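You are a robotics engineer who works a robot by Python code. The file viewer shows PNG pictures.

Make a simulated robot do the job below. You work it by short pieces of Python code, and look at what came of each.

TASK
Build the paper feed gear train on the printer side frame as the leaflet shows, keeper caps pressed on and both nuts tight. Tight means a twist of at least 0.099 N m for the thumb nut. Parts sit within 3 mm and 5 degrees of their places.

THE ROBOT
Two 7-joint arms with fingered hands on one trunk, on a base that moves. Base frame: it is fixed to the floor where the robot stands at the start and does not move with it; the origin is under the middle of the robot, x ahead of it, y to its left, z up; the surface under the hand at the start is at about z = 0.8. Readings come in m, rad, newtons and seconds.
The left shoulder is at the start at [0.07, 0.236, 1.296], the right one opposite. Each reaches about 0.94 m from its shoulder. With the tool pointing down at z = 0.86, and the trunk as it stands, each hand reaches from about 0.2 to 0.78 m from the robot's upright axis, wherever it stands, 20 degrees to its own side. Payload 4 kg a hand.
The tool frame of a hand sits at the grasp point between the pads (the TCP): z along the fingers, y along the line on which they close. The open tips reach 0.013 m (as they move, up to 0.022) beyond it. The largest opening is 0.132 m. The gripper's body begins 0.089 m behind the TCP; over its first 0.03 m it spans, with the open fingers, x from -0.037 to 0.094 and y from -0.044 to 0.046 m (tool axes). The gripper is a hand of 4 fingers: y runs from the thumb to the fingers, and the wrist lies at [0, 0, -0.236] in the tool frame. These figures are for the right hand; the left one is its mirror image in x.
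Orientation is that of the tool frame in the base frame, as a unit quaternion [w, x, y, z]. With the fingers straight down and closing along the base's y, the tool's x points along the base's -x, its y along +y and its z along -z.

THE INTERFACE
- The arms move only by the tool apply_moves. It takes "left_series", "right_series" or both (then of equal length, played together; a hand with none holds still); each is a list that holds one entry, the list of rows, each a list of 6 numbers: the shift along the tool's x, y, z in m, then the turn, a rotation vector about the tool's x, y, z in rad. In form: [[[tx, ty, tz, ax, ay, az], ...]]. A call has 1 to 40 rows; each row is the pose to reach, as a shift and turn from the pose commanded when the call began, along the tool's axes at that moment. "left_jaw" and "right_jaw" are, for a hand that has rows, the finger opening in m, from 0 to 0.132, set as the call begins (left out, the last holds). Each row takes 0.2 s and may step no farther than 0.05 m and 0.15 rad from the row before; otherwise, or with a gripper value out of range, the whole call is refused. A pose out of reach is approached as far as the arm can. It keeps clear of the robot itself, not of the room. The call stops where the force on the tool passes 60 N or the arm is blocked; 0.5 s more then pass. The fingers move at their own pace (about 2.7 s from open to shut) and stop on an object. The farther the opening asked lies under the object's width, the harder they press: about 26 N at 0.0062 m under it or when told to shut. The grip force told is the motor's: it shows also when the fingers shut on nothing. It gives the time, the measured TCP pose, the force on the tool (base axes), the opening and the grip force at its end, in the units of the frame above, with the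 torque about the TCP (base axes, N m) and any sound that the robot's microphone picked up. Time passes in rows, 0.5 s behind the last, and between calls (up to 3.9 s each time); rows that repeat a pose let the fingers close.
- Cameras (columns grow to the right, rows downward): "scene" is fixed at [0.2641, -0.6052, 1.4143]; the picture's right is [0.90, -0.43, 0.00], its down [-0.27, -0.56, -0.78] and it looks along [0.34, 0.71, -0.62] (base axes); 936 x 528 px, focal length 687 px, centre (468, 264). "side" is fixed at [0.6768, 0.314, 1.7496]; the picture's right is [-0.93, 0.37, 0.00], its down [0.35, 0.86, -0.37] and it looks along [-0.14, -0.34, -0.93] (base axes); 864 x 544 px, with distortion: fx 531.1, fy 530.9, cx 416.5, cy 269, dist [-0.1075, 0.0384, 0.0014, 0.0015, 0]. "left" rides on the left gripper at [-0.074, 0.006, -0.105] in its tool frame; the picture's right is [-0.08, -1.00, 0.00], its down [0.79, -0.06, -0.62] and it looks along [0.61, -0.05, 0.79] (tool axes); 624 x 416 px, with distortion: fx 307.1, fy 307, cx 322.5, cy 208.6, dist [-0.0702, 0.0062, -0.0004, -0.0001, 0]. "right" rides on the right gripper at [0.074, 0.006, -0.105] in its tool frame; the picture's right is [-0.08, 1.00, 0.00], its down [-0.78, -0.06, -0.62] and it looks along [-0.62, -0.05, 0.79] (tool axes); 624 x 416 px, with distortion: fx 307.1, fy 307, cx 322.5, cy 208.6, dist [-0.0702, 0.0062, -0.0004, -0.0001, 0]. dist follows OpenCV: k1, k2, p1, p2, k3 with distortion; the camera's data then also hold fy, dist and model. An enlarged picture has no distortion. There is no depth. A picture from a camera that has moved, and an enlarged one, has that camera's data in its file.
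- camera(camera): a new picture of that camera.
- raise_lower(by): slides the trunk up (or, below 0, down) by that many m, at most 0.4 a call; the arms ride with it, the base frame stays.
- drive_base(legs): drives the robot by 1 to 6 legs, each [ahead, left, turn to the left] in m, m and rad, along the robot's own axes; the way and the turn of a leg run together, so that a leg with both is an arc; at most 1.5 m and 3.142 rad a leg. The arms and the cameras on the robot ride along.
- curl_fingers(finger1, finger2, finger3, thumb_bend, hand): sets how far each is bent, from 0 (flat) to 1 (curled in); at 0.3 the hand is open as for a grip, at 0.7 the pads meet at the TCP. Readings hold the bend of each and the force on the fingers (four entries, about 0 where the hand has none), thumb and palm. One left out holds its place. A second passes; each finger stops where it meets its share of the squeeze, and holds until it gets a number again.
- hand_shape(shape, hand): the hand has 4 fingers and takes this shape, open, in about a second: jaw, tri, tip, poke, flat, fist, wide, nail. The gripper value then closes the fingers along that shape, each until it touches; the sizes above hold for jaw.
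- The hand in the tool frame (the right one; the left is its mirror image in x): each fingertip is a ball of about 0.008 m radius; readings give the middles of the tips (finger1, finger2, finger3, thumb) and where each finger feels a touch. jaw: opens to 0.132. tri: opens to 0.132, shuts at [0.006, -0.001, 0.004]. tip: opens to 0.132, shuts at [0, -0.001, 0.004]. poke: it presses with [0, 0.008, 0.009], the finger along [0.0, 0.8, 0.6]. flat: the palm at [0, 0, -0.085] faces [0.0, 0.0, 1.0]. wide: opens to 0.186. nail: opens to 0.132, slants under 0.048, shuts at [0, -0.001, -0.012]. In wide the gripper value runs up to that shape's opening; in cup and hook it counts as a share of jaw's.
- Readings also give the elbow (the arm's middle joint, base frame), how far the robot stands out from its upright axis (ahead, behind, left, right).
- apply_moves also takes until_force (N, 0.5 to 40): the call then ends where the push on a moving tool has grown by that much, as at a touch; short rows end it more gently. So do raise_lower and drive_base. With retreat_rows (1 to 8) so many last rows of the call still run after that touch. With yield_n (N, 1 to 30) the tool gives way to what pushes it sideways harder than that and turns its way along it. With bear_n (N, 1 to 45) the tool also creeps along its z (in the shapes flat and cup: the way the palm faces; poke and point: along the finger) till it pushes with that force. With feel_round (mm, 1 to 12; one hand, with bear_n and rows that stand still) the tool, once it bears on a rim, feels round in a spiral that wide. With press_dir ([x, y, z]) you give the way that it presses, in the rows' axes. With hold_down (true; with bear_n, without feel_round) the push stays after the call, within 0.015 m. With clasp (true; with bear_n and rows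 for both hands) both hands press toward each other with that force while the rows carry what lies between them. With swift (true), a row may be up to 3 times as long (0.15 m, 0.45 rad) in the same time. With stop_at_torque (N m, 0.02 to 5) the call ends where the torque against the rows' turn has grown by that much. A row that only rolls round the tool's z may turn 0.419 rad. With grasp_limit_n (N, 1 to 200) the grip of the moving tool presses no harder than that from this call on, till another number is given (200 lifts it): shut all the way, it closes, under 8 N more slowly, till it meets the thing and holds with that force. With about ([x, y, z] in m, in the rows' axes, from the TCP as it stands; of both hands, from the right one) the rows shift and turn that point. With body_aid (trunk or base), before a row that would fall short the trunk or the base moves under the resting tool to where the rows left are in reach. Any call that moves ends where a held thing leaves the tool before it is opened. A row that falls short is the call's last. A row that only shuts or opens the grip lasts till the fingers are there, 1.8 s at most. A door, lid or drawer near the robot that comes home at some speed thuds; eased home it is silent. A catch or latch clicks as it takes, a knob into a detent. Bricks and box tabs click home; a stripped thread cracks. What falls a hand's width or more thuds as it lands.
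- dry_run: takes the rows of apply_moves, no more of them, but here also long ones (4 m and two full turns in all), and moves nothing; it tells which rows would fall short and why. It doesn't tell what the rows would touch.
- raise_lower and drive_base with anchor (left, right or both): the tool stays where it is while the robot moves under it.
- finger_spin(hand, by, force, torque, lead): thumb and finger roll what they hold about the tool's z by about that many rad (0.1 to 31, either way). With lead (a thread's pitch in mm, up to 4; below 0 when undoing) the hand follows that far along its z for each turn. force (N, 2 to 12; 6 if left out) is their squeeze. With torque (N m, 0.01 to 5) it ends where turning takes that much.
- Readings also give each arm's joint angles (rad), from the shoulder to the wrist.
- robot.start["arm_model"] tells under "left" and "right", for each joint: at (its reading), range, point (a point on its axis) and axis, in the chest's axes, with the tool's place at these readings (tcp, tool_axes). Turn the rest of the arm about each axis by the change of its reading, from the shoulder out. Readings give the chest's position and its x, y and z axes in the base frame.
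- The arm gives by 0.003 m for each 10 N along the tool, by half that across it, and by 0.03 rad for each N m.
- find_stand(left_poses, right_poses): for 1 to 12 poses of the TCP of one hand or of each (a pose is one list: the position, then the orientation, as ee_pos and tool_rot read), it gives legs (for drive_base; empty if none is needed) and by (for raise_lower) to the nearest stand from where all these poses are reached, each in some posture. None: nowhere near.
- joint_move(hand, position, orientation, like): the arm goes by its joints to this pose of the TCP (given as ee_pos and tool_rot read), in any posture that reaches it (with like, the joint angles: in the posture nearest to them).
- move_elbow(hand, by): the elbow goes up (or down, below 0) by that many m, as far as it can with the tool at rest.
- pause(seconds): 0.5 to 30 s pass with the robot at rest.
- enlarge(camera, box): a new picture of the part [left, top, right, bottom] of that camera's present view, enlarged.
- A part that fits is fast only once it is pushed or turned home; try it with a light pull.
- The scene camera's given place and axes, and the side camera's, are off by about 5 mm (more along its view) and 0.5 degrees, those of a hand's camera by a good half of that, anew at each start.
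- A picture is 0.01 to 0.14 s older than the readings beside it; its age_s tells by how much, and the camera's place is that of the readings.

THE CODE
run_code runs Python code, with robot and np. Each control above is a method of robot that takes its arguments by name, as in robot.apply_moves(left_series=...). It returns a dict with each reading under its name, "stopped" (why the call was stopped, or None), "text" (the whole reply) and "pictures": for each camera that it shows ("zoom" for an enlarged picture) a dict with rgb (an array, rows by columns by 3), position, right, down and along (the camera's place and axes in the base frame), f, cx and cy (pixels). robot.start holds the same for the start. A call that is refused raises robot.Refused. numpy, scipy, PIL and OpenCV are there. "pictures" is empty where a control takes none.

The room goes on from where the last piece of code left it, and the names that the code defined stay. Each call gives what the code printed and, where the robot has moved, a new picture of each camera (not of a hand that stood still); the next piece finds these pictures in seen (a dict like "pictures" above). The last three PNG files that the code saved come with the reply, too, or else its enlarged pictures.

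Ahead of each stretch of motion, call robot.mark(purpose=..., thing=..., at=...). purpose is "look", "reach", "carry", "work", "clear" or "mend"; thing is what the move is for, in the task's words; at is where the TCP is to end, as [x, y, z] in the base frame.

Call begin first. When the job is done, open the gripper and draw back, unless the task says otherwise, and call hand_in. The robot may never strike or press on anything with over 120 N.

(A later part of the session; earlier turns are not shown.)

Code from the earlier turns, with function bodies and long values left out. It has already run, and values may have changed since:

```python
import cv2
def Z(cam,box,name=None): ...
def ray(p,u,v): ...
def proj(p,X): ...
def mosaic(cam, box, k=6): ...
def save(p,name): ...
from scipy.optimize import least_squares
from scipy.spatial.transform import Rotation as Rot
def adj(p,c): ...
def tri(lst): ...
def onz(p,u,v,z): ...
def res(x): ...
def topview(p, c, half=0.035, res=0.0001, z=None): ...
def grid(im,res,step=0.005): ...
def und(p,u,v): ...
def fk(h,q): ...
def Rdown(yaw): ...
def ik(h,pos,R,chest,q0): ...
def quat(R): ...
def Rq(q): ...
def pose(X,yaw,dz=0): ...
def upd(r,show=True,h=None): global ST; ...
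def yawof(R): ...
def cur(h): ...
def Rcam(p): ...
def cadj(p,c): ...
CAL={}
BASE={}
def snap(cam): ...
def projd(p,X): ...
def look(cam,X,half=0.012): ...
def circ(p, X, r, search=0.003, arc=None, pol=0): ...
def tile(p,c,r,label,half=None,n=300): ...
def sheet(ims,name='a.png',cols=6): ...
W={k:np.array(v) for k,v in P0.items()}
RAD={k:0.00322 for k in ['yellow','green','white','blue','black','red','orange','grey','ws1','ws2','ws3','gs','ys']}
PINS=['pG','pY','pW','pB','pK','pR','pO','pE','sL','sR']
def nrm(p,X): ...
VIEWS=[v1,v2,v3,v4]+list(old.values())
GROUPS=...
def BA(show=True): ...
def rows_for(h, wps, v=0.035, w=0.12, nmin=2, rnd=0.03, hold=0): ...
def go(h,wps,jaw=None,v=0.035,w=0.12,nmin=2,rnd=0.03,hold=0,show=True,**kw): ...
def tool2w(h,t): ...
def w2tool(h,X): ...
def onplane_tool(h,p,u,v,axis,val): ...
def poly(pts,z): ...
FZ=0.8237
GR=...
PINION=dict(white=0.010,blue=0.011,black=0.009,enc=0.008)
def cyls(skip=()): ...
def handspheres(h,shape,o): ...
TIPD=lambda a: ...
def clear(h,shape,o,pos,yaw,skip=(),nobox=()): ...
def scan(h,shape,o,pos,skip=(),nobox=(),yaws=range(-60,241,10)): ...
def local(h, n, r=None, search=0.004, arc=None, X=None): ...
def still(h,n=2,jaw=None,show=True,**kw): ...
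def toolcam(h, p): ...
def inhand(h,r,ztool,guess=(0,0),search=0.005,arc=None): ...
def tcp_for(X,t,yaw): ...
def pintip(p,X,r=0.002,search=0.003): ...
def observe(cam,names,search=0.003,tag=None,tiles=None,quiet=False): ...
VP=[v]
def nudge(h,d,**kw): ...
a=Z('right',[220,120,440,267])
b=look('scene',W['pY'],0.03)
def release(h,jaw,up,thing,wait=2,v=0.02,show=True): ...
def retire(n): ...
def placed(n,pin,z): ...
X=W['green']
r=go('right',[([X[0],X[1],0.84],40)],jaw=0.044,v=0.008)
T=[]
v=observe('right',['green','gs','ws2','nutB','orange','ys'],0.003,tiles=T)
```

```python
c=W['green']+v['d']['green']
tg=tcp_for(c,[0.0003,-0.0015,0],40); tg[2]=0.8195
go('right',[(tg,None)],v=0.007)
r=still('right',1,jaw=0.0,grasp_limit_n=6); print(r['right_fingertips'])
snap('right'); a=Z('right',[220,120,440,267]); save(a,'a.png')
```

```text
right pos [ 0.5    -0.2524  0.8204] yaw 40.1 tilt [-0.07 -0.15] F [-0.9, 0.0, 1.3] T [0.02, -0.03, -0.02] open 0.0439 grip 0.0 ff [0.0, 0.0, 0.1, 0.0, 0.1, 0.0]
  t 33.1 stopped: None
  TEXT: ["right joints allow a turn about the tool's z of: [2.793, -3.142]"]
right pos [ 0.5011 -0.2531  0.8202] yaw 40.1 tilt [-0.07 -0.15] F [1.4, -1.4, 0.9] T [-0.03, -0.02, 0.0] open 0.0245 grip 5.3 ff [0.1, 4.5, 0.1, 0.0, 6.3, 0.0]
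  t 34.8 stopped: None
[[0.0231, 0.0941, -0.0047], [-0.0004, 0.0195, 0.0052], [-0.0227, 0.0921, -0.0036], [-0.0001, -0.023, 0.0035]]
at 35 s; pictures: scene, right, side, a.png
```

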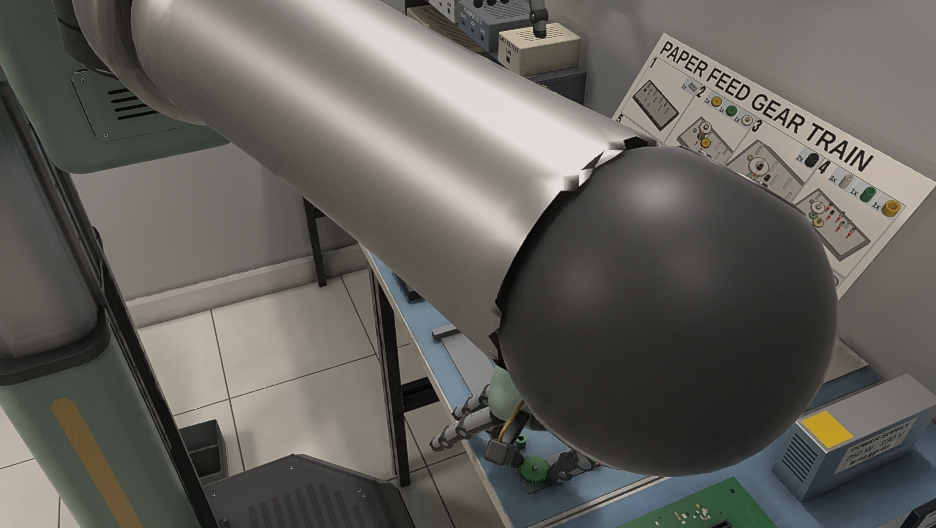

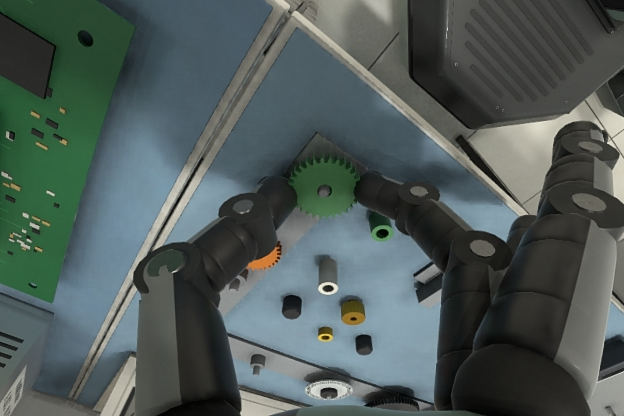

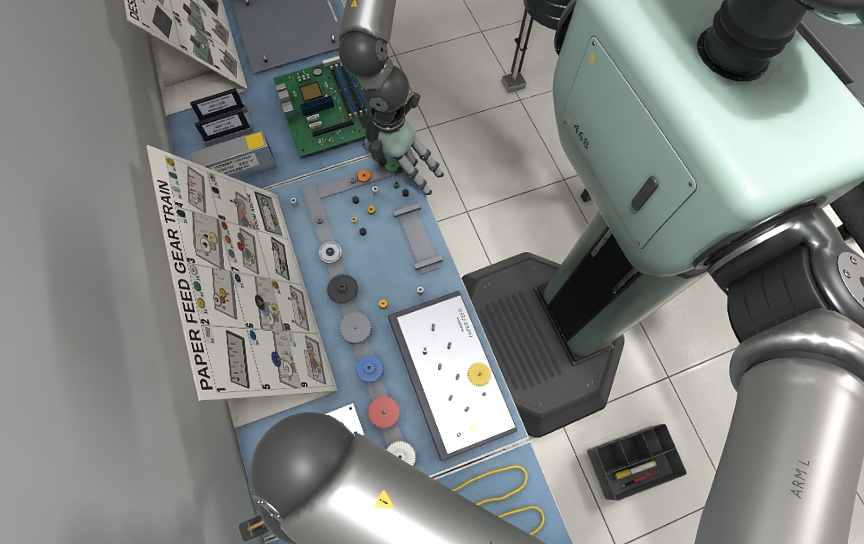

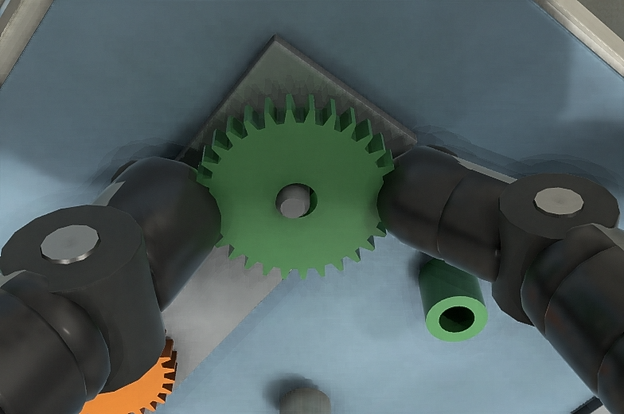

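```python
p0,_=cur('right'); zt=p0[2]-W['green'][2]
HT,s,im=inhand('right',0.00322,zt,(0,-0.001),0.003); print(HT,s)
HB=HT+[0,0,0.005]
tg=tcp_for(W['pG']+[0,0.001,0.007],HB,68)
robot.mark(purpose='carry',thing='green gear',at=[float(tg[0]),float(tg[1]),0.837])
go('right',[(p0+[0,0,0.015],None)],v=0.008,show=False)
r=go('right',[([p0[0],p0[1]+0.01,0.892],42),([tg[0],tg[1],0.892],68),(tg,68)],v=0.04,rnd=0.04)
print(r['right_fingertips'])
def hovercheck(h,pin,marks,r,zt,guess,scene=True,search=0.003,arc=None):
    T=[]; v=observe(h,marks,0.003,tiles=T)
    good=[n for n in v['d'] if v['s'][n]>(3.5 if n in PINS else 7)]
    D=np.array([v['d'][n] for n in good]); med=np.median(D,0)
    good=[n for n in good if np.linalg.norm(v['d'][n]-med)<0.0007]
    v['obs']={n:v['obs'][n] for n in good}; VP.append(v)
    # small pose correction of this view from the landmarks
    q0=cadj(v['pose'],CAL[h]); XX=np.array([W[n] for n in good]); O=np.array([v['obs'][n] for n in good]); pT,_=cur(h)
    def ap(d,X): return pT+Rot.from_rotvec(d[3:]).apply(np.array(X)-pT)+d[:3]
    def f(d):
        q=adj(q0,np.r_[ap(d,q0['position'])-q0['position'],d[3:]])
        return np.r_[((nrm(q,XX)-O)*np.linalg.norm(XX-q['position'],axis=1)[:,None]).ravel()/0.00012,d[:3]/[0.002,0.002,0.0004],d[3:]/0.003]
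    d=least_squares(f,np.zeros(6),x_scale=0.001,loss='soft_l1').x
    t,s,im=inhand(h,r,zt,guess,search,arc); T.append(cv2.resize(im,(240,240)))
    Xh=ap(d,tool2w(h,t)); e=Xh-W[pin]
    print('used',good,'corr mm',np.round(d*1000,1)); print('in hand',t,round(s,1),'hand cam: hole-pin mm',np.round(e*1000,2))
    if scene:
        for cam in('scene','side'):
            snap(cam); p=look(cam,Xh,max(0.012,1.5*r)); c,s=circ(p,Xh,r,0.002); print(cam,'hole-pin mm',np.round((c-W[pin])*1000,2),round(s,1)); T.append(tile(p,c,r,cam,n=240))
    snap(h); a=look(h,tool2w(h,t),0.03); b=look('scene',Xh,0.03) if scene else a
    sheet(T,'b.png',7); save(np.hstack([a['rgb'],cv2.resize(b['rgb'],(734,a['rgb'].shape[0]))]),'a.png')
    return e,t
e,HT=hovercheck('right','pG',['pY','pW','pB','pK','pO','pR','sL','mot','white','red'],0.00322,zt,HT[:2])
```

```text
[0.0018 0.0002 0.0042] 7.018044471740723
  TEXT: ["right joints allow a turn about the tool's z of: [2.793, -3.142]"]
right pos [0.522  0.238  0.8537] yaw 67.8 tilt [-0.16  0.03] F [0.1, -0.2, -0.4] T [0.03, 0.01, 0.03] open 0.0243 grip 6.4 ff [0.0, 5.1, 0.0, 0.0, 4.8, 0.0]
  t 40.5 stopped: None
  TEXT: ["right joints allow a turn about the tool's z of: [2.269, -3.84]"]
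[[0.0238, 0.0782, 0.0044], [-0.0004, 0.0195, 0.0052], [-0.0222, 0.0782, 0.004], [-0.0001, -0.023, 0.0035]]
right pY [-1.74  1.5 ] 1.6 | right pW [-1.8   0.78] 1.6 | right pB [2.82 0.24] 1.7 | right pK [-1.5   1.56] 4.2 | right pR [-1.44  1.68] 7.3 | right sL [-1.8   1.08] 5.3 | right mot [-1.3   1.64] 11.7 | right white [ 3.3 -2.4] 4.6 | right red [-1.83  1.67] 8.6 | 
used ['pK', 'pR', 'sL', 'mot', 'red'] corr mm [ 1.3 -1.6  0.3 -0.1 -0.7 -0.6]
in hand [0.0003 0.0011 0.0042] 6.0 hand cam: hole-pin mm [ 0.1  -0.05 13.89]
scene hole-pin mm [ 0.14  0.62 13.89] 5.6
side hole-pin mm [-1.93 -0.96 13.89] 4.1
at 41 s; pictures: scene, right, side, b.png, a.png
```

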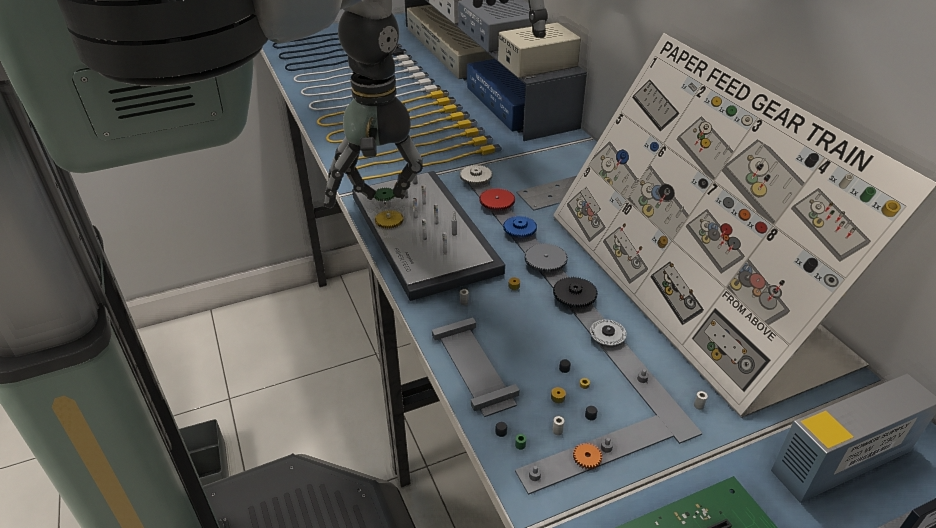

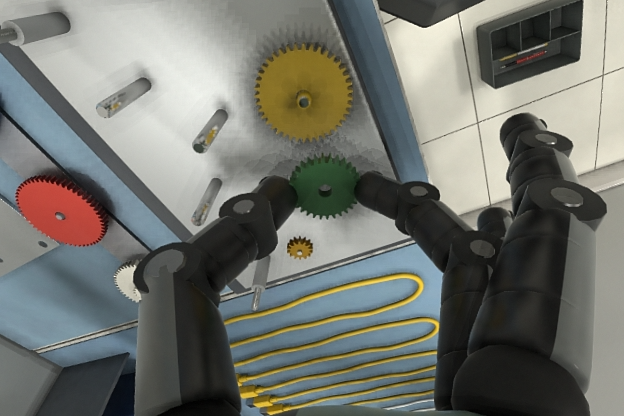

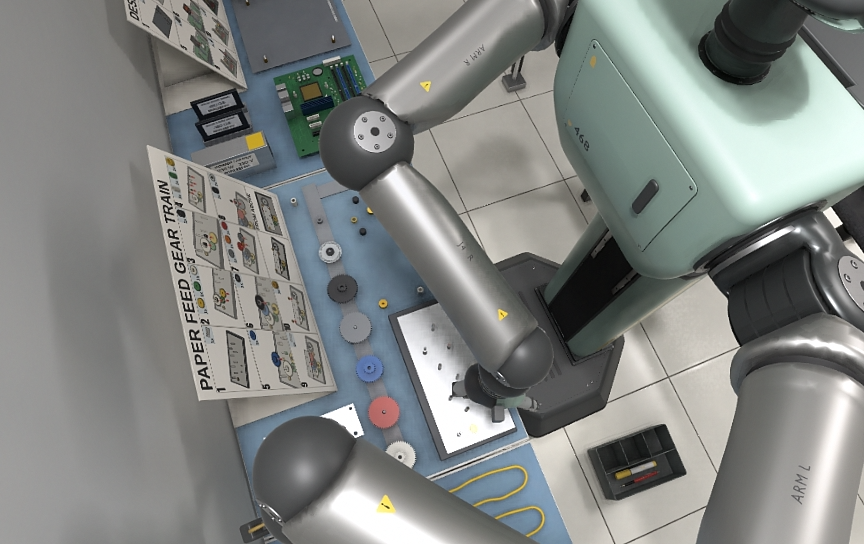

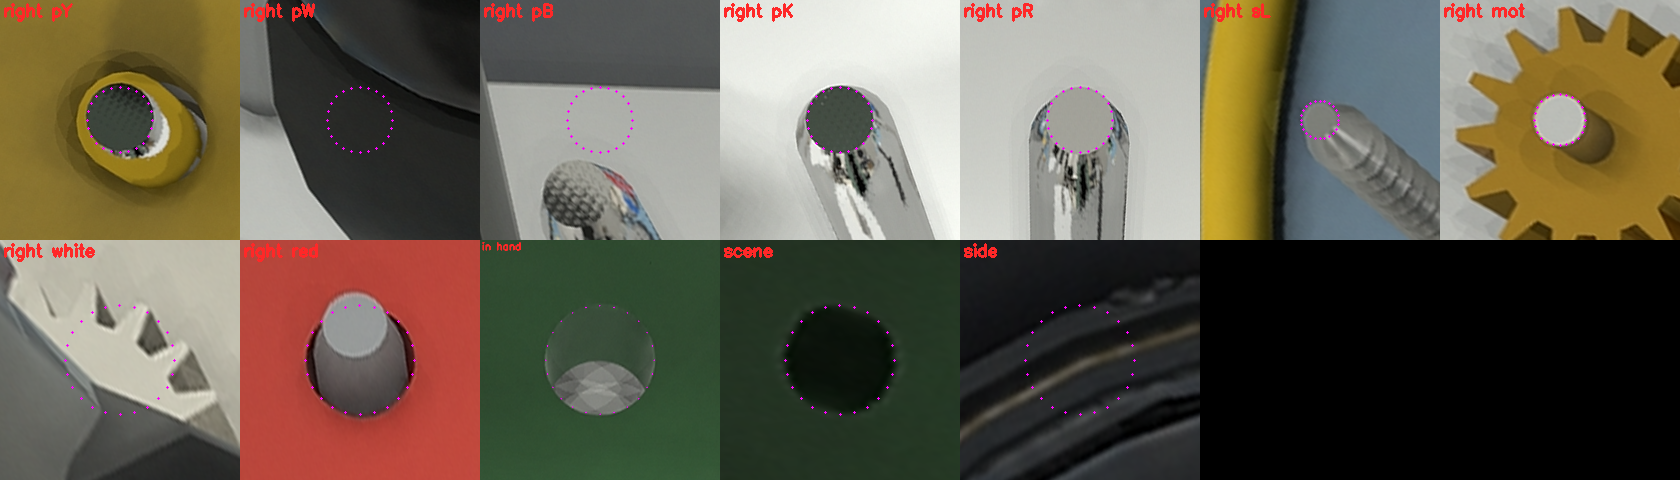

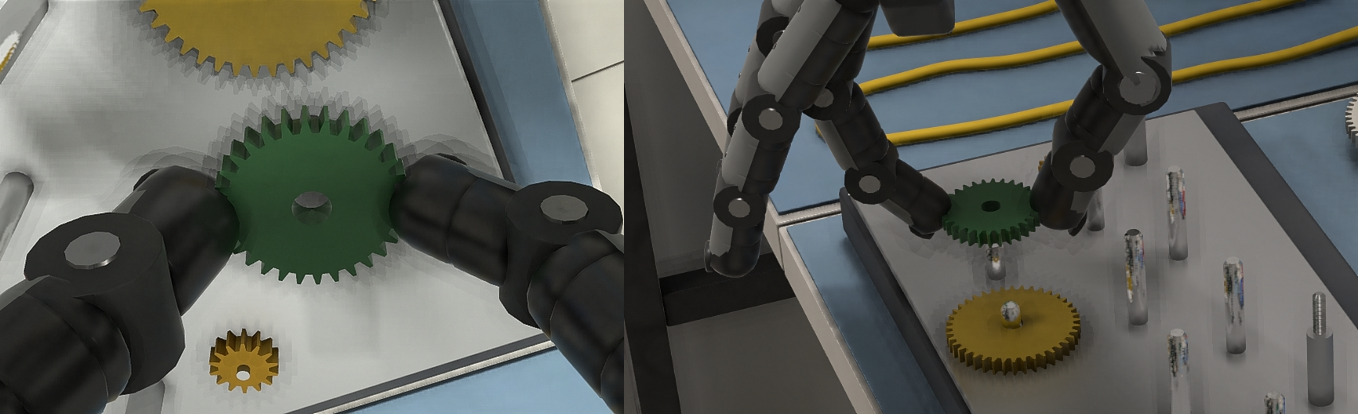

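```python
bb=cadj(BASE['right'],CAL['right'])
for nm,u,v_,x in [('thumb dip',243,207,0.011),('thumb pip',168,262,0.012),('f dip',418,191,0.009),('f pip',478,248,0.009),('f1 dip',547,140,0.032),('f1 pip',565,196,0.032)]:
    print(nm,onplane_tool('right',bb,*und(bb,u,v_),0,x))
TIPD=lambda a:0.0155-0.0205*max(0,a-0.02)/0.054
print(clear('right','tip',0.028,np.array([W['pG'][0],W['pG'][1],FZ+0.0128]),68,['green'],['fplate','base']))
r=nudge('right',[[0.0001,0.0003,-0.004],[0.0001,0.0003,-0.019]],v=0.003,rnd=0,until_force=3)
snap('right'); a=Z('right',[220,120,440,267]); snap('scene'); b=look('scene',W['pG'],0.03)
save(np.hstack([a['rgb'],b['rgb'][57:57+a['rgb'].shape[0]]]),'a.png')
```

```text
thumb dip [ 0.011  -0.0281 -0.018 ]
thumb pip [ 0.012  -0.0455 -0.0444]
f dip [ 0.009   0.0362 -0.0121]
f pip [ 0.009   0.0467 -0.0426]
f1 dip [ 0.032   0.0714 -0.0215]
f1 pip [ 0.032   0.0594 -0.0496]
(np.float64(0.008184177157013934), 'pB')
right pos [0.522  0.2383 0.8392] yaw 67.8 tilt [-0.16  0.03] F [-0.5, -0.8, -0.3] T [0.0, 0.03, -0.03] open 0.0249 grip 6.3 ff [0.0, 5.7, 0.1, 0.0, 4.8, 0.0]
  t 42.7 stopped: stopped in row 8 (right hand): the force on the tool changed by as much as was asked; the commanded pose now lies on the row's line, as far along as the tool got
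  TEXT: ["right joints allow a turn about the tool's z of: [2.269, -3.84]", "stopped in row 8 (right hand): the force on the tool changed by as much as was asked; the commanded pose now lies on the row's line, as far along as the tool got"]
at 43 s; pictures: scene, right, side, a.png
```

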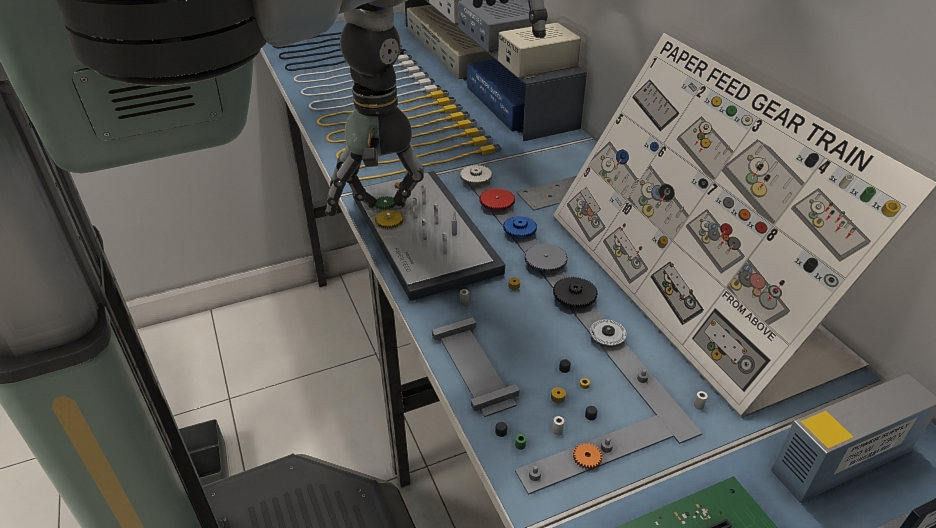

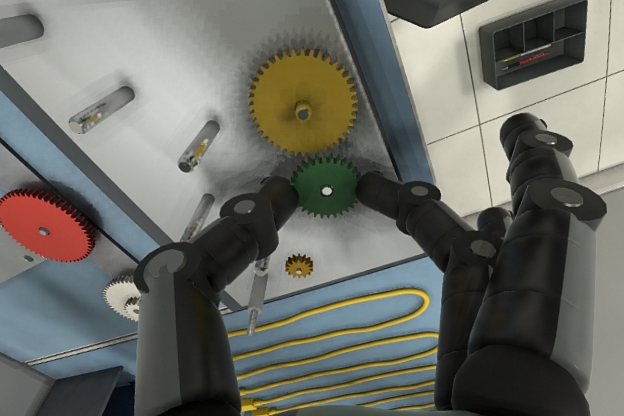

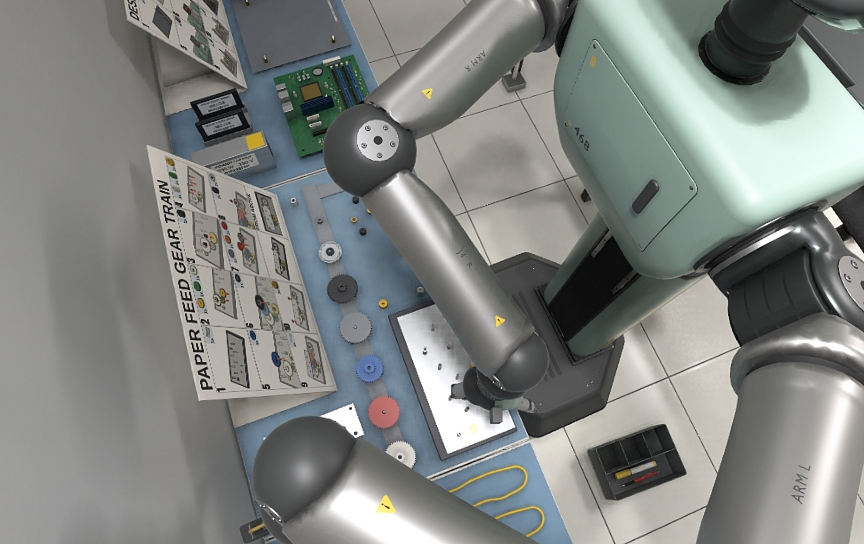

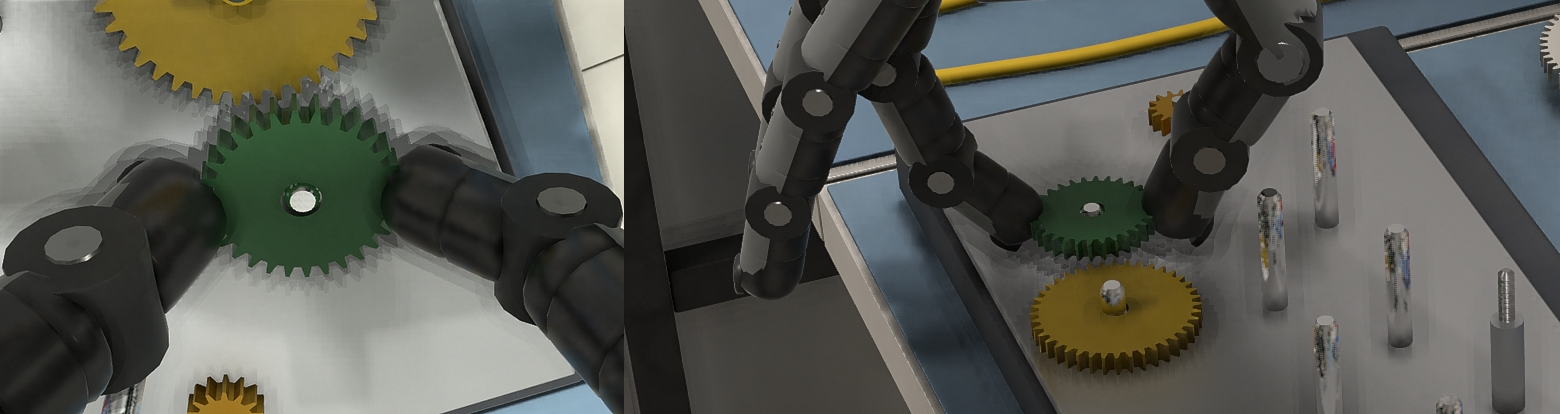

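```python
r=release('right',0.035,0.05,'green gear')
placed('green','pG',FZ+0.005)
snap('right'); snap('scene'); a=look('right',W['green']+[0,-0.017,0],0.03); b=look('scene',W['pG'],0.03)
save(np.hstack([a['rgb'],b['rgb'][57:57+a['rgb'].shape[0]]]),'a.png')
```

```text
right pos [0.521  0.2397 0.889 ] yaw 67.8 tilt [-0.16  0.03] F [-0.1, 0.0, -0.5] T [-0.04, 0.01, -0.01] open 0.0336 grip 0.1 ff [0.1, 0.0, 0.0, 0.1, 0.0, 0.0]
  t 45.3 stopped: None
at 45 s; pictures: scene, right, side, a.png
```

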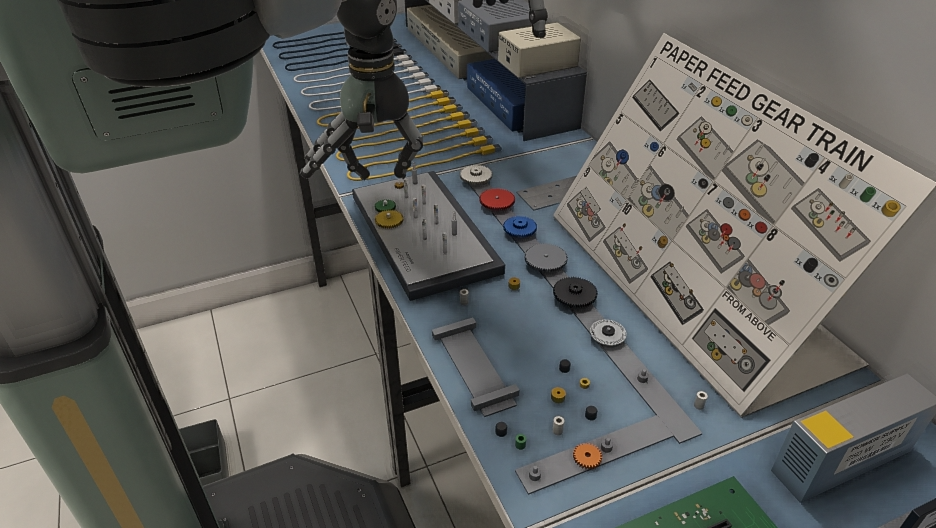

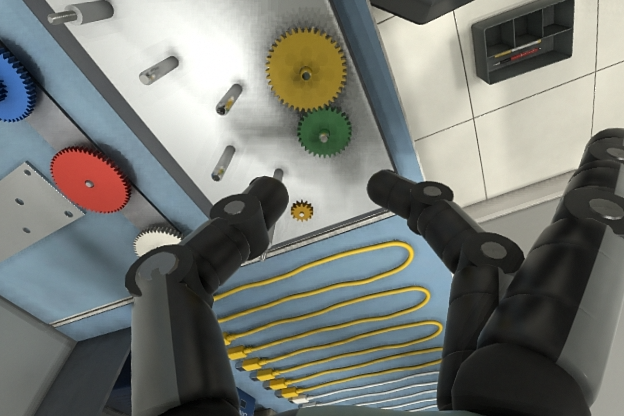

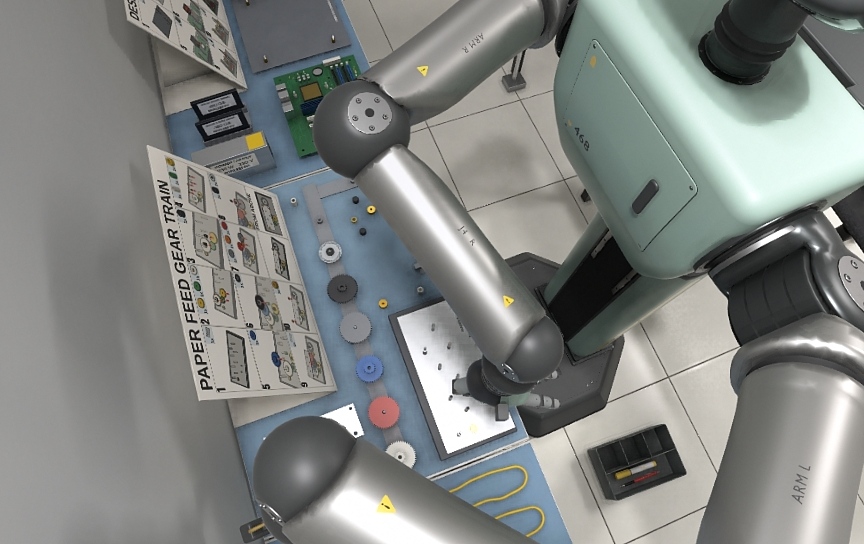

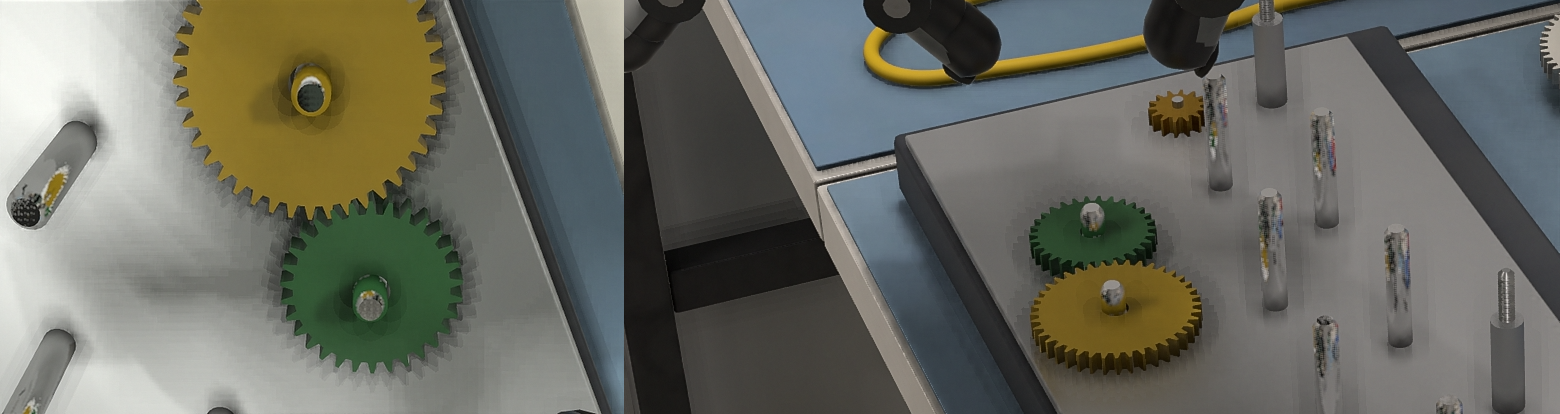

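```python
def seat(names,cam='scene',name='a.png',n=600):
    T=[]; snap(cam)
    for g in names:
        X=W[g].copy(); r=GR[g]
        if g in PINION: X[2]-=0.006
        p=look(cam,X,r*1.2)
        if p is not None: T.append(tile(p,X,r,'%s %s'%(cam,g),half=r*1.2,n=n))
    return T
sheet(seat(['yellow','green'])+seat(['green'],'side'),'a.png')
def handspheres(h,shape,o,droop=False):
    a=o/2+0.009
    idle=(lambda x:[(x,0.078,0.004),(x,0.0714,-0.0215),(x,0.0594,-0.0496),(x,0.038,-0.088)]) if droop else (lambda x:[(x,0.1025,-0.011),(x,0.087,-0.029),(x,0.066,-0.055),(x,0.038,-0.088)])
    if shape=='nail':
        f=lambda s:[(0,s*a,-0.012),(0,s*(a+0.019),-0.022),(0,s*(0.062+(a-0.033)*0.7),-0.051),(0,s*0.036,-0.088)]
        ch=[f(1),f(-1),idle(0.023),idle(-0.023)]
    else:
        k=np.clip((a-0.021)/0.053,-0.2,1); af=a-0.0017; at=a+0.0017
        f=lambda x:[(x,af,0.005),(x,af+0.0167-0.0215*k,-0.012-0.007*k),(x,0.0467+0.013*k,-0.043-0.005*k),(x,0.036,-0.088)]
        ch=[f(0),[(0,-at,0.0035),(0,-(at+0.005-0.013*k),-0.018),(0,-(0.0455+0.0135*k),-0.045),(0,-0.036,-0.088)]]+([idle(0.023),idle(-0.023)] if shape=='tip' else [f(0.023),f(-0.023)])
    S=[]
    for j,c in enumerate(ch):
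        c=np.array(c); rr=[0.0098,0.011,0.012,0.0125] if j==1 else [0.0083,0.0098,0.0105,0.0115]
        for i in range(3):
            for t in np.linspace(0,1,6): S.append(np.r_[c[i]+(c[i+1]-c[i])*t,rr[i]+(rr[i+1]-rr[i])*t])
    S.append([0.074 if h=='right' else -0.074,0.006,-0.112,0.025])
    return np.array(S)
_hs=handspheres
def handspheres(h,shape,o): return np.vstack([_hs(h,shape,o,False),_hs(h,shape,o,True)]) if DROOP else _hs(h,shape,o,False)
DROOP=True
X=W['white']
scan('left','tip',0.064,[X[0],X[1],0.8195],['white'],['strip1'])
scan('right','tip',0.064,[X[0],X[1],0.8195],['white'],['strip1'])
X=W['pW']
print('rim'); scan('left','tip',0.055,[X[0],X[1],FZ+0.016],['white'],['fplate','base'])
print('pinion nail'); scan('left','nail',0.022,[X[0],X[1],FZ+0.005],['white','pW'],['fplate','base'])
print('pinion tip'); scan('left','tip',0.022,[X[0],X[1],FZ+0.019],['white','pW'],['fplate','base'])
```

```text
left tip -60:14 -50:19 -40:16 -30:9 -20:4red -10:0red 0:-1red 10:1red 20:5 30:11 40:3base 50:-9base 60:-9base 70:-9base 80:-9base 90:-9base 100:-9base 110:-9base 120:-9base 130:-9base 140:-9base 150:-8red 160:-8red 170:-8red 180:-8red 190:-8red 200:-8red 210:-8red 220:-1red 230:4 240:4
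right tip -60:14 -50:19 -40:16 -30:9 -20:4red -10:0red 0:-1red 10:1red 20:5 30:11 40:3base 50:-9base 60:-9base 70:-9base 80:-9base 90:-9base 100:-9base 110:-9base 120:-9base 130:-9base 140:-9base 150:-8red 160:-8red 170:-8red 180:-8red 190:-8red 200:-8red 210:-8red 220:-1red 230:4 240:4
rim
left tip -60:-4pG -50:-6sL -40:-10sL -30:-6sL -20:-3mot -10:-4mot 0:-4mot 10:-4mot 20:-4pB 30:-7pB 40:-6pB 50:-1pB 60:4 70:3green 80:-1green 90:-2green 100:-4pG 110:-6pG 120:-2green 130:-7sL 140:-11sL 150:-7sL 160:-4pO 170:-6pR 180:-4mot 190:-4mot 200:-3pB 210:-8pB 220:-7pB 230:-1pB 240:5
pinion nail
left nail -60:1sL -50:-6sL -40:-10sL -30:-6sL -20:1sL -10:-1pK 0:0pK 10:-1pB 20:-6pB 30:-11pB 40:-9pB 50:-4pB 60:2pB 70:7 80:7 90:5 100:-2yellow 110:-8yellow 120:-8yellow 130:-8yellow 140:-11sL 150:-8yellow 160:-8yellow 170:-6pR 180:-3pR 190:1pB 200:-5pB 210:-10pB 220:-8pB 230:-3pB 240:3pB
pinion tip
left tip -60:1green -50:-4sL -40:-8sL -30:-4sL -20:2sL -10:2mot 0:1mot 10:-0pB 20:-4pB 30:-7pB 40:-6pB 50:-3pB 60:2pB 70:6 80:5 90:4green 100:3green 110:2yellow 120:2yellow 130:0sL 140:-1sL 150:0sL 160:-4pO 170:-6pR 180:-1pR 190:-0mot 200:-5pB 210:-10pB 220:-8pB 230:-3pB 240:3pB
at 45 s; pictures: a.png
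```

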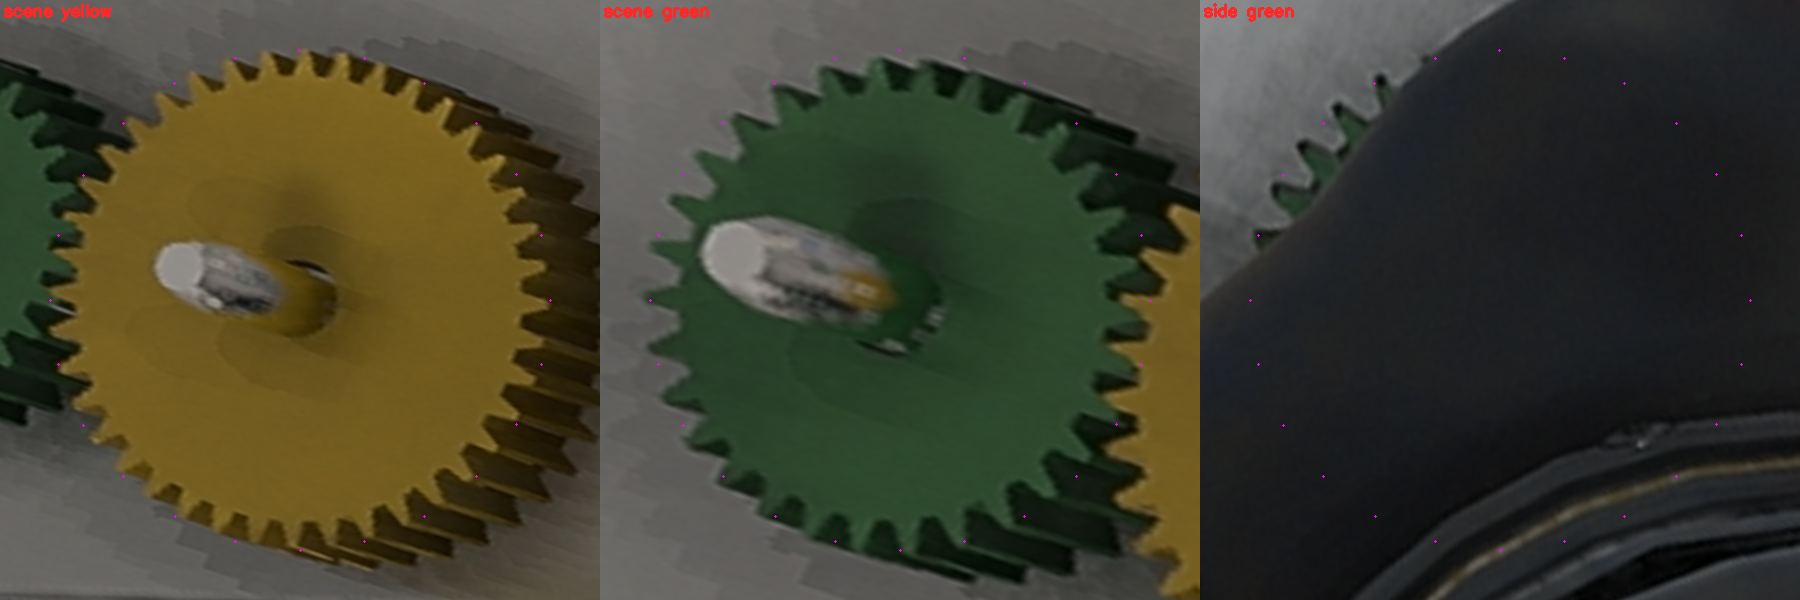

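```python
for n in ['cap1','cap2','cap3']:
    X=W[n]; print(n); scan('right','tip',0.024,[X[0],X[1],0.8142],[n],yaws=range(-40,200,10))
W['white_t']=W['white'].copy(); W['white']=np.r_[W['pW'][:2],FZ+0.011]
for n in ['pY','pG']:
    X=W[n]; print(n); scan('right','tip',0.02,[X[0],X[1],FZ+0.005+0.0145],[n,'yellow' if n=='pY' else 'green'],['fplate','base'],yaws=range(-40,200,10))
W['white']=W.pop('white_t')
X=W['pW']; scan('left','tip',0.055,[X[0],X[1],FZ+0.017],['white'],['fplate','base'],range(54,76,2))
```

```text
cap1
right tip -40:-1rest -30:-1rest -20:-1rest -10:-1gs 0:-5gs 10:-9gs 20:-10gs 30:-10gs 40:-7gs 50:-3gs 60:0gs 70:4 80:8 90:12 100:12 110:9 120:6 130:3rest 140:1rest 150:-0rest 160:-1rest 170:-1rest 180:-4gs 190:-7gs
cap2
right tip -40:-1strip1 -30:-4cap3 -20:-4cap3 -10:1strip2 0:-1cap3 10:-6cap3 20:-0nutB 30:-8rail1 40:-1rest 50:2nutB 60:-6rail1 70:-4gs 80:-3gs 90:-2ws2 100:-2ws2 110:-6gs 120:-1strip2 130:-1strip2 140:-1strip2 150:-1strip2 160:1peg2 170:-1peg2 180:1peg2 190:3nutB
cap3
right tip -40:-4enc -30:-1strip1 -20:1black -10:0ys 0:-2ys 10:-3ys 20:-3ys 30:-2ys 40:1ys 50:-1rest 60:-1rest 70:-1rest 80:-8rail1 90:-1rest 100:-1rest 110:-5rail1 120:-5rail1 130:-3ws2 140:4nutB 150:-4cap2 160:-4cap2 170:3ys 180:-1cap2 190:-6cap2
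pY
right tip -40:2white -30:-8sL -20:1green -10:1green 0:1green 10:2green 20:3green 30:5 40:7 50:7 60:3pK 70:1pK 80:0pK 90:2pK 100:5 110:8 120:5 130:3green 140:2green 150:1green 160:1green 170:1green 180:-1pO 190:-5pO
pG
right tip -40:-9sL -30:-1sL -20:1yellow -10:1yellow 0:1yellow 10:1yellow 20:1yellow 30:2yellow 40:3yellow 50:4white 60:2white 70:1white 80:1white 90:1white 100:1white 110:1white 120:1white 130:1white 140:1white 150:1yellow 160:1yellow 170:1yellow 180:-8pO 190:1yellow
left tip 54:1pB 56:2pB 58:3pB 60:4 62:5 64:6 66:5 68:4 70:3green 72:2green 74:2green
at 45 s; pictures: none, as the robot has not moved
```

```python
X=W['cap1']; robot.mark(purpose='reach',thing='keeper cap',at=[float(X[0]),float(X[1]),0.814])
go('right',[([0.50,-0.06,0.895],88)],jaw=0.026,v=0.045)
X=W['white']; robot.mark(purpose='reach',thing='white gear',at=[float(X[0]),float(X[1]),0.82])
upd(robot.hand_shape(shape='tip',hand='left'),h='left')
r=go('left',[([X[0],X[1],0.90],32),([X[0],X[1],0.85],32)],jaw=0.066,v=0.03)
print(r['left_fingertips'],r['left_bend'])
T=[]; v=observe('left',['white','red','blue','mot','pW','pB','pK','pG','pY','pR','sL'],0.004,tiles=T); sheet(T,'a.png')
```

```text
right pos [ 0.5001 -0.0623  0.8928] yaw 87.9 tilt [ 0.16 -0.  ] F [0.9, -0.7, 0.5] T [-0.01, 0.0, -0.02] open 0.0242 grip 0.1 ff [0.1, 0.1, 0.1, 0.0, 0.0, 0.1]
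  t 48.1 stopped: None
  TEXT: ["right joints allow a turn about the tool's z of: [2.618, -3.316]"]
left pos [0.762  0.2963 1.0633] yaw -0.2 tilt [0.   0.11] F [0.4, -1.0, -1.0] T [0.02, -0.04, 0.01] open 0.1321 grip 0.0 ff [0.1, 0.1, 0.0, 0.0, 0.0, 0.1]
  t 49.0 stopped: None
left pos [0.6924 0.2776 0.851 ] yaw 31.9 tilt [-0.22 -0.06] F [0.7, -0.2, 0.3] T [-0.04, 0.02, -0.03] open 0.0656 grip 0.1 ff [0.1, 0.0, 0.0, 0.1, 0.0, 0.1]
  t 52.1 stopped: None
  TEXT: ["left joints allow a turn about the tool's z of: [1.745, -4.538]"]
[[-0.0233, 0.0987, -0.0086], [0.0001, 0.0409, 0.0053], [0.0225, 0.0992, -0.01], [0.0001, -0.0423, 0.003]] [0.03, 0.5, 0.03, 0.5]
left white [ 0.06 -0.16] 9.4 | left red [-3.63  2.3 ] 2.7 | left blue [ 2.9  -3.63] 2.4 | left mot [-0.24 -0.5 ] 10.4 | left pW [-3.09 -2.43] 2.3 | left pB [ 0.57 -0.21] 3.2 | left pK [ 0.51 -0.21] 2.4 | left pG [-3.75 -0.99] 2.6 | left pY [-1.89  3.21] 2.1 | left pR [ 0.57 -0.09] 3.9 | left sL [ 0.48 -0.3 ] 4.1 |
at 52 s; pictures: scene, right, left, side, a.png
```

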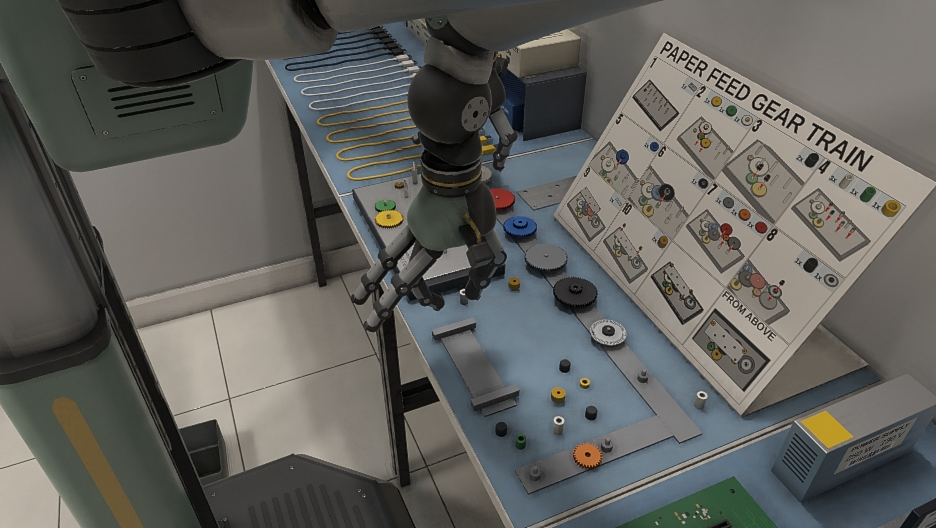

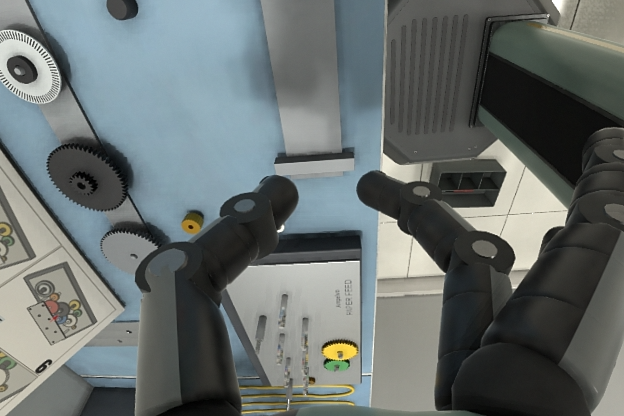

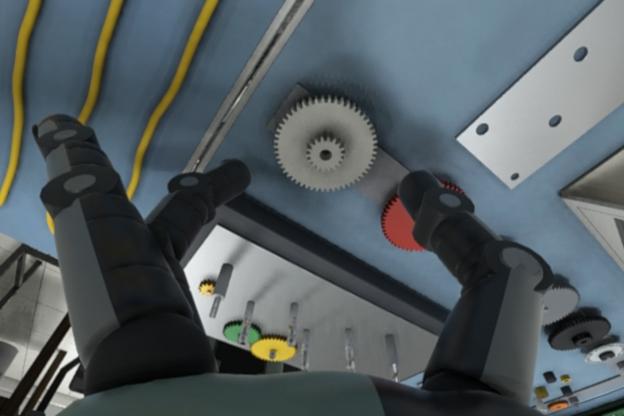

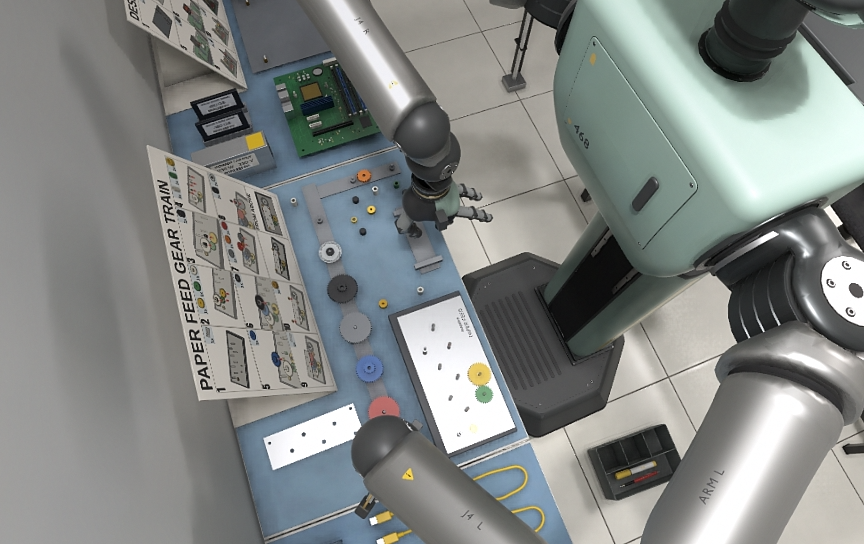

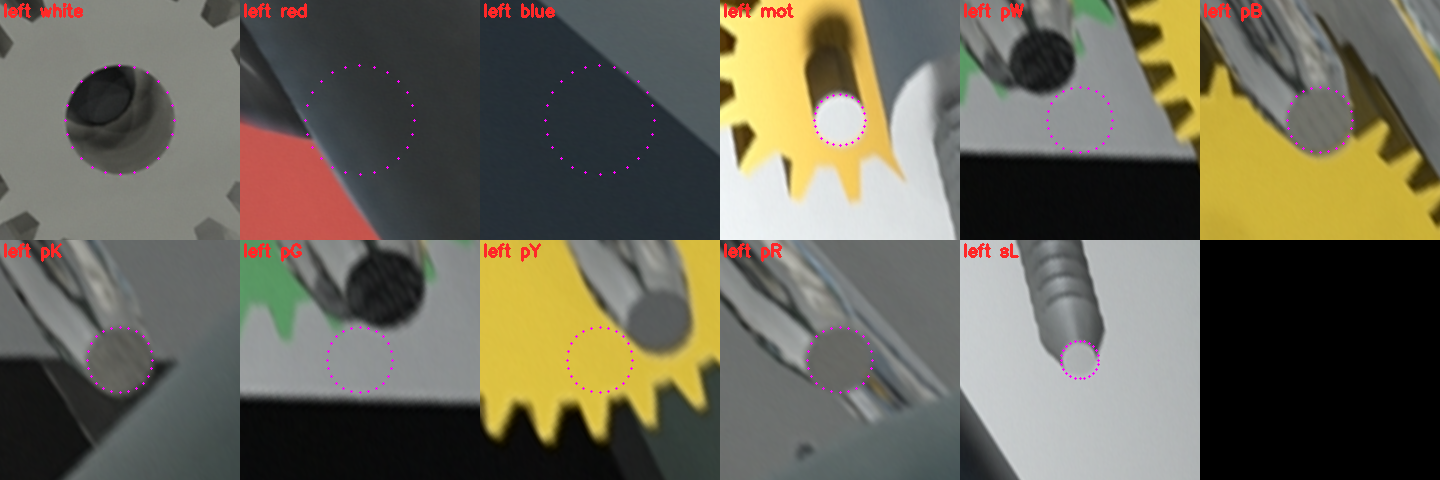

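```python
v['obs']={k:v['obs'][k] for k in('white','mot','pB','pK','pR','sL')}; VP.append(v)
c=W['white']+v['d']['white']
tg=tcp_for(c,[0.0,0.0003,0],32); tg[2]=0.8185
go('left',[(tg,32)],v=0.009)
r=still('left',1,jaw=0.042,grasp_limit_n=7); print(r['left_fingertips'],r['left_bend'])
snap('left'); a=Z('left',[210,110,440,263]); save(a,'a.png')
```

```text
left pos [0.692  0.2772 0.8187] yaw 31.9 tilt [-0.22 -0.06] F [-0.6, 0.9, 0.5] T [-0.01, 0.01, -0.02] open 0.0656 grip 0.0 ff [0.1, 0.0, 0.0, 0.1, 0.0, 0.0]
  t 53.6 stopped: None
  TEXT: ["left joints allow a turn about the tool's z of: [1.745, -4.538]"]
left pos [0.6918 0.2775 0.8188] yaw 31.9 tilt [-0.22 -0.06] F [0.5, 0.7, 0.3] T [-0.03, 0.02, 0.01] open 0.0468 grip 7.0 ff [0.1, 6.4, 0.1, 0.1, 6.0, 0.0]
  t 55.1 stopped: None
[[-0.0223, 0.0939, -0.0055], [0.0008, 0.0311, 0.005], [0.0234, 0.0933, -0.0048], [0.0011, -0.0327, 0.0029]] [0.1, 0.56, 0.1, 0.56]
at 55 s; pictures: scene, left, side, a.png
```

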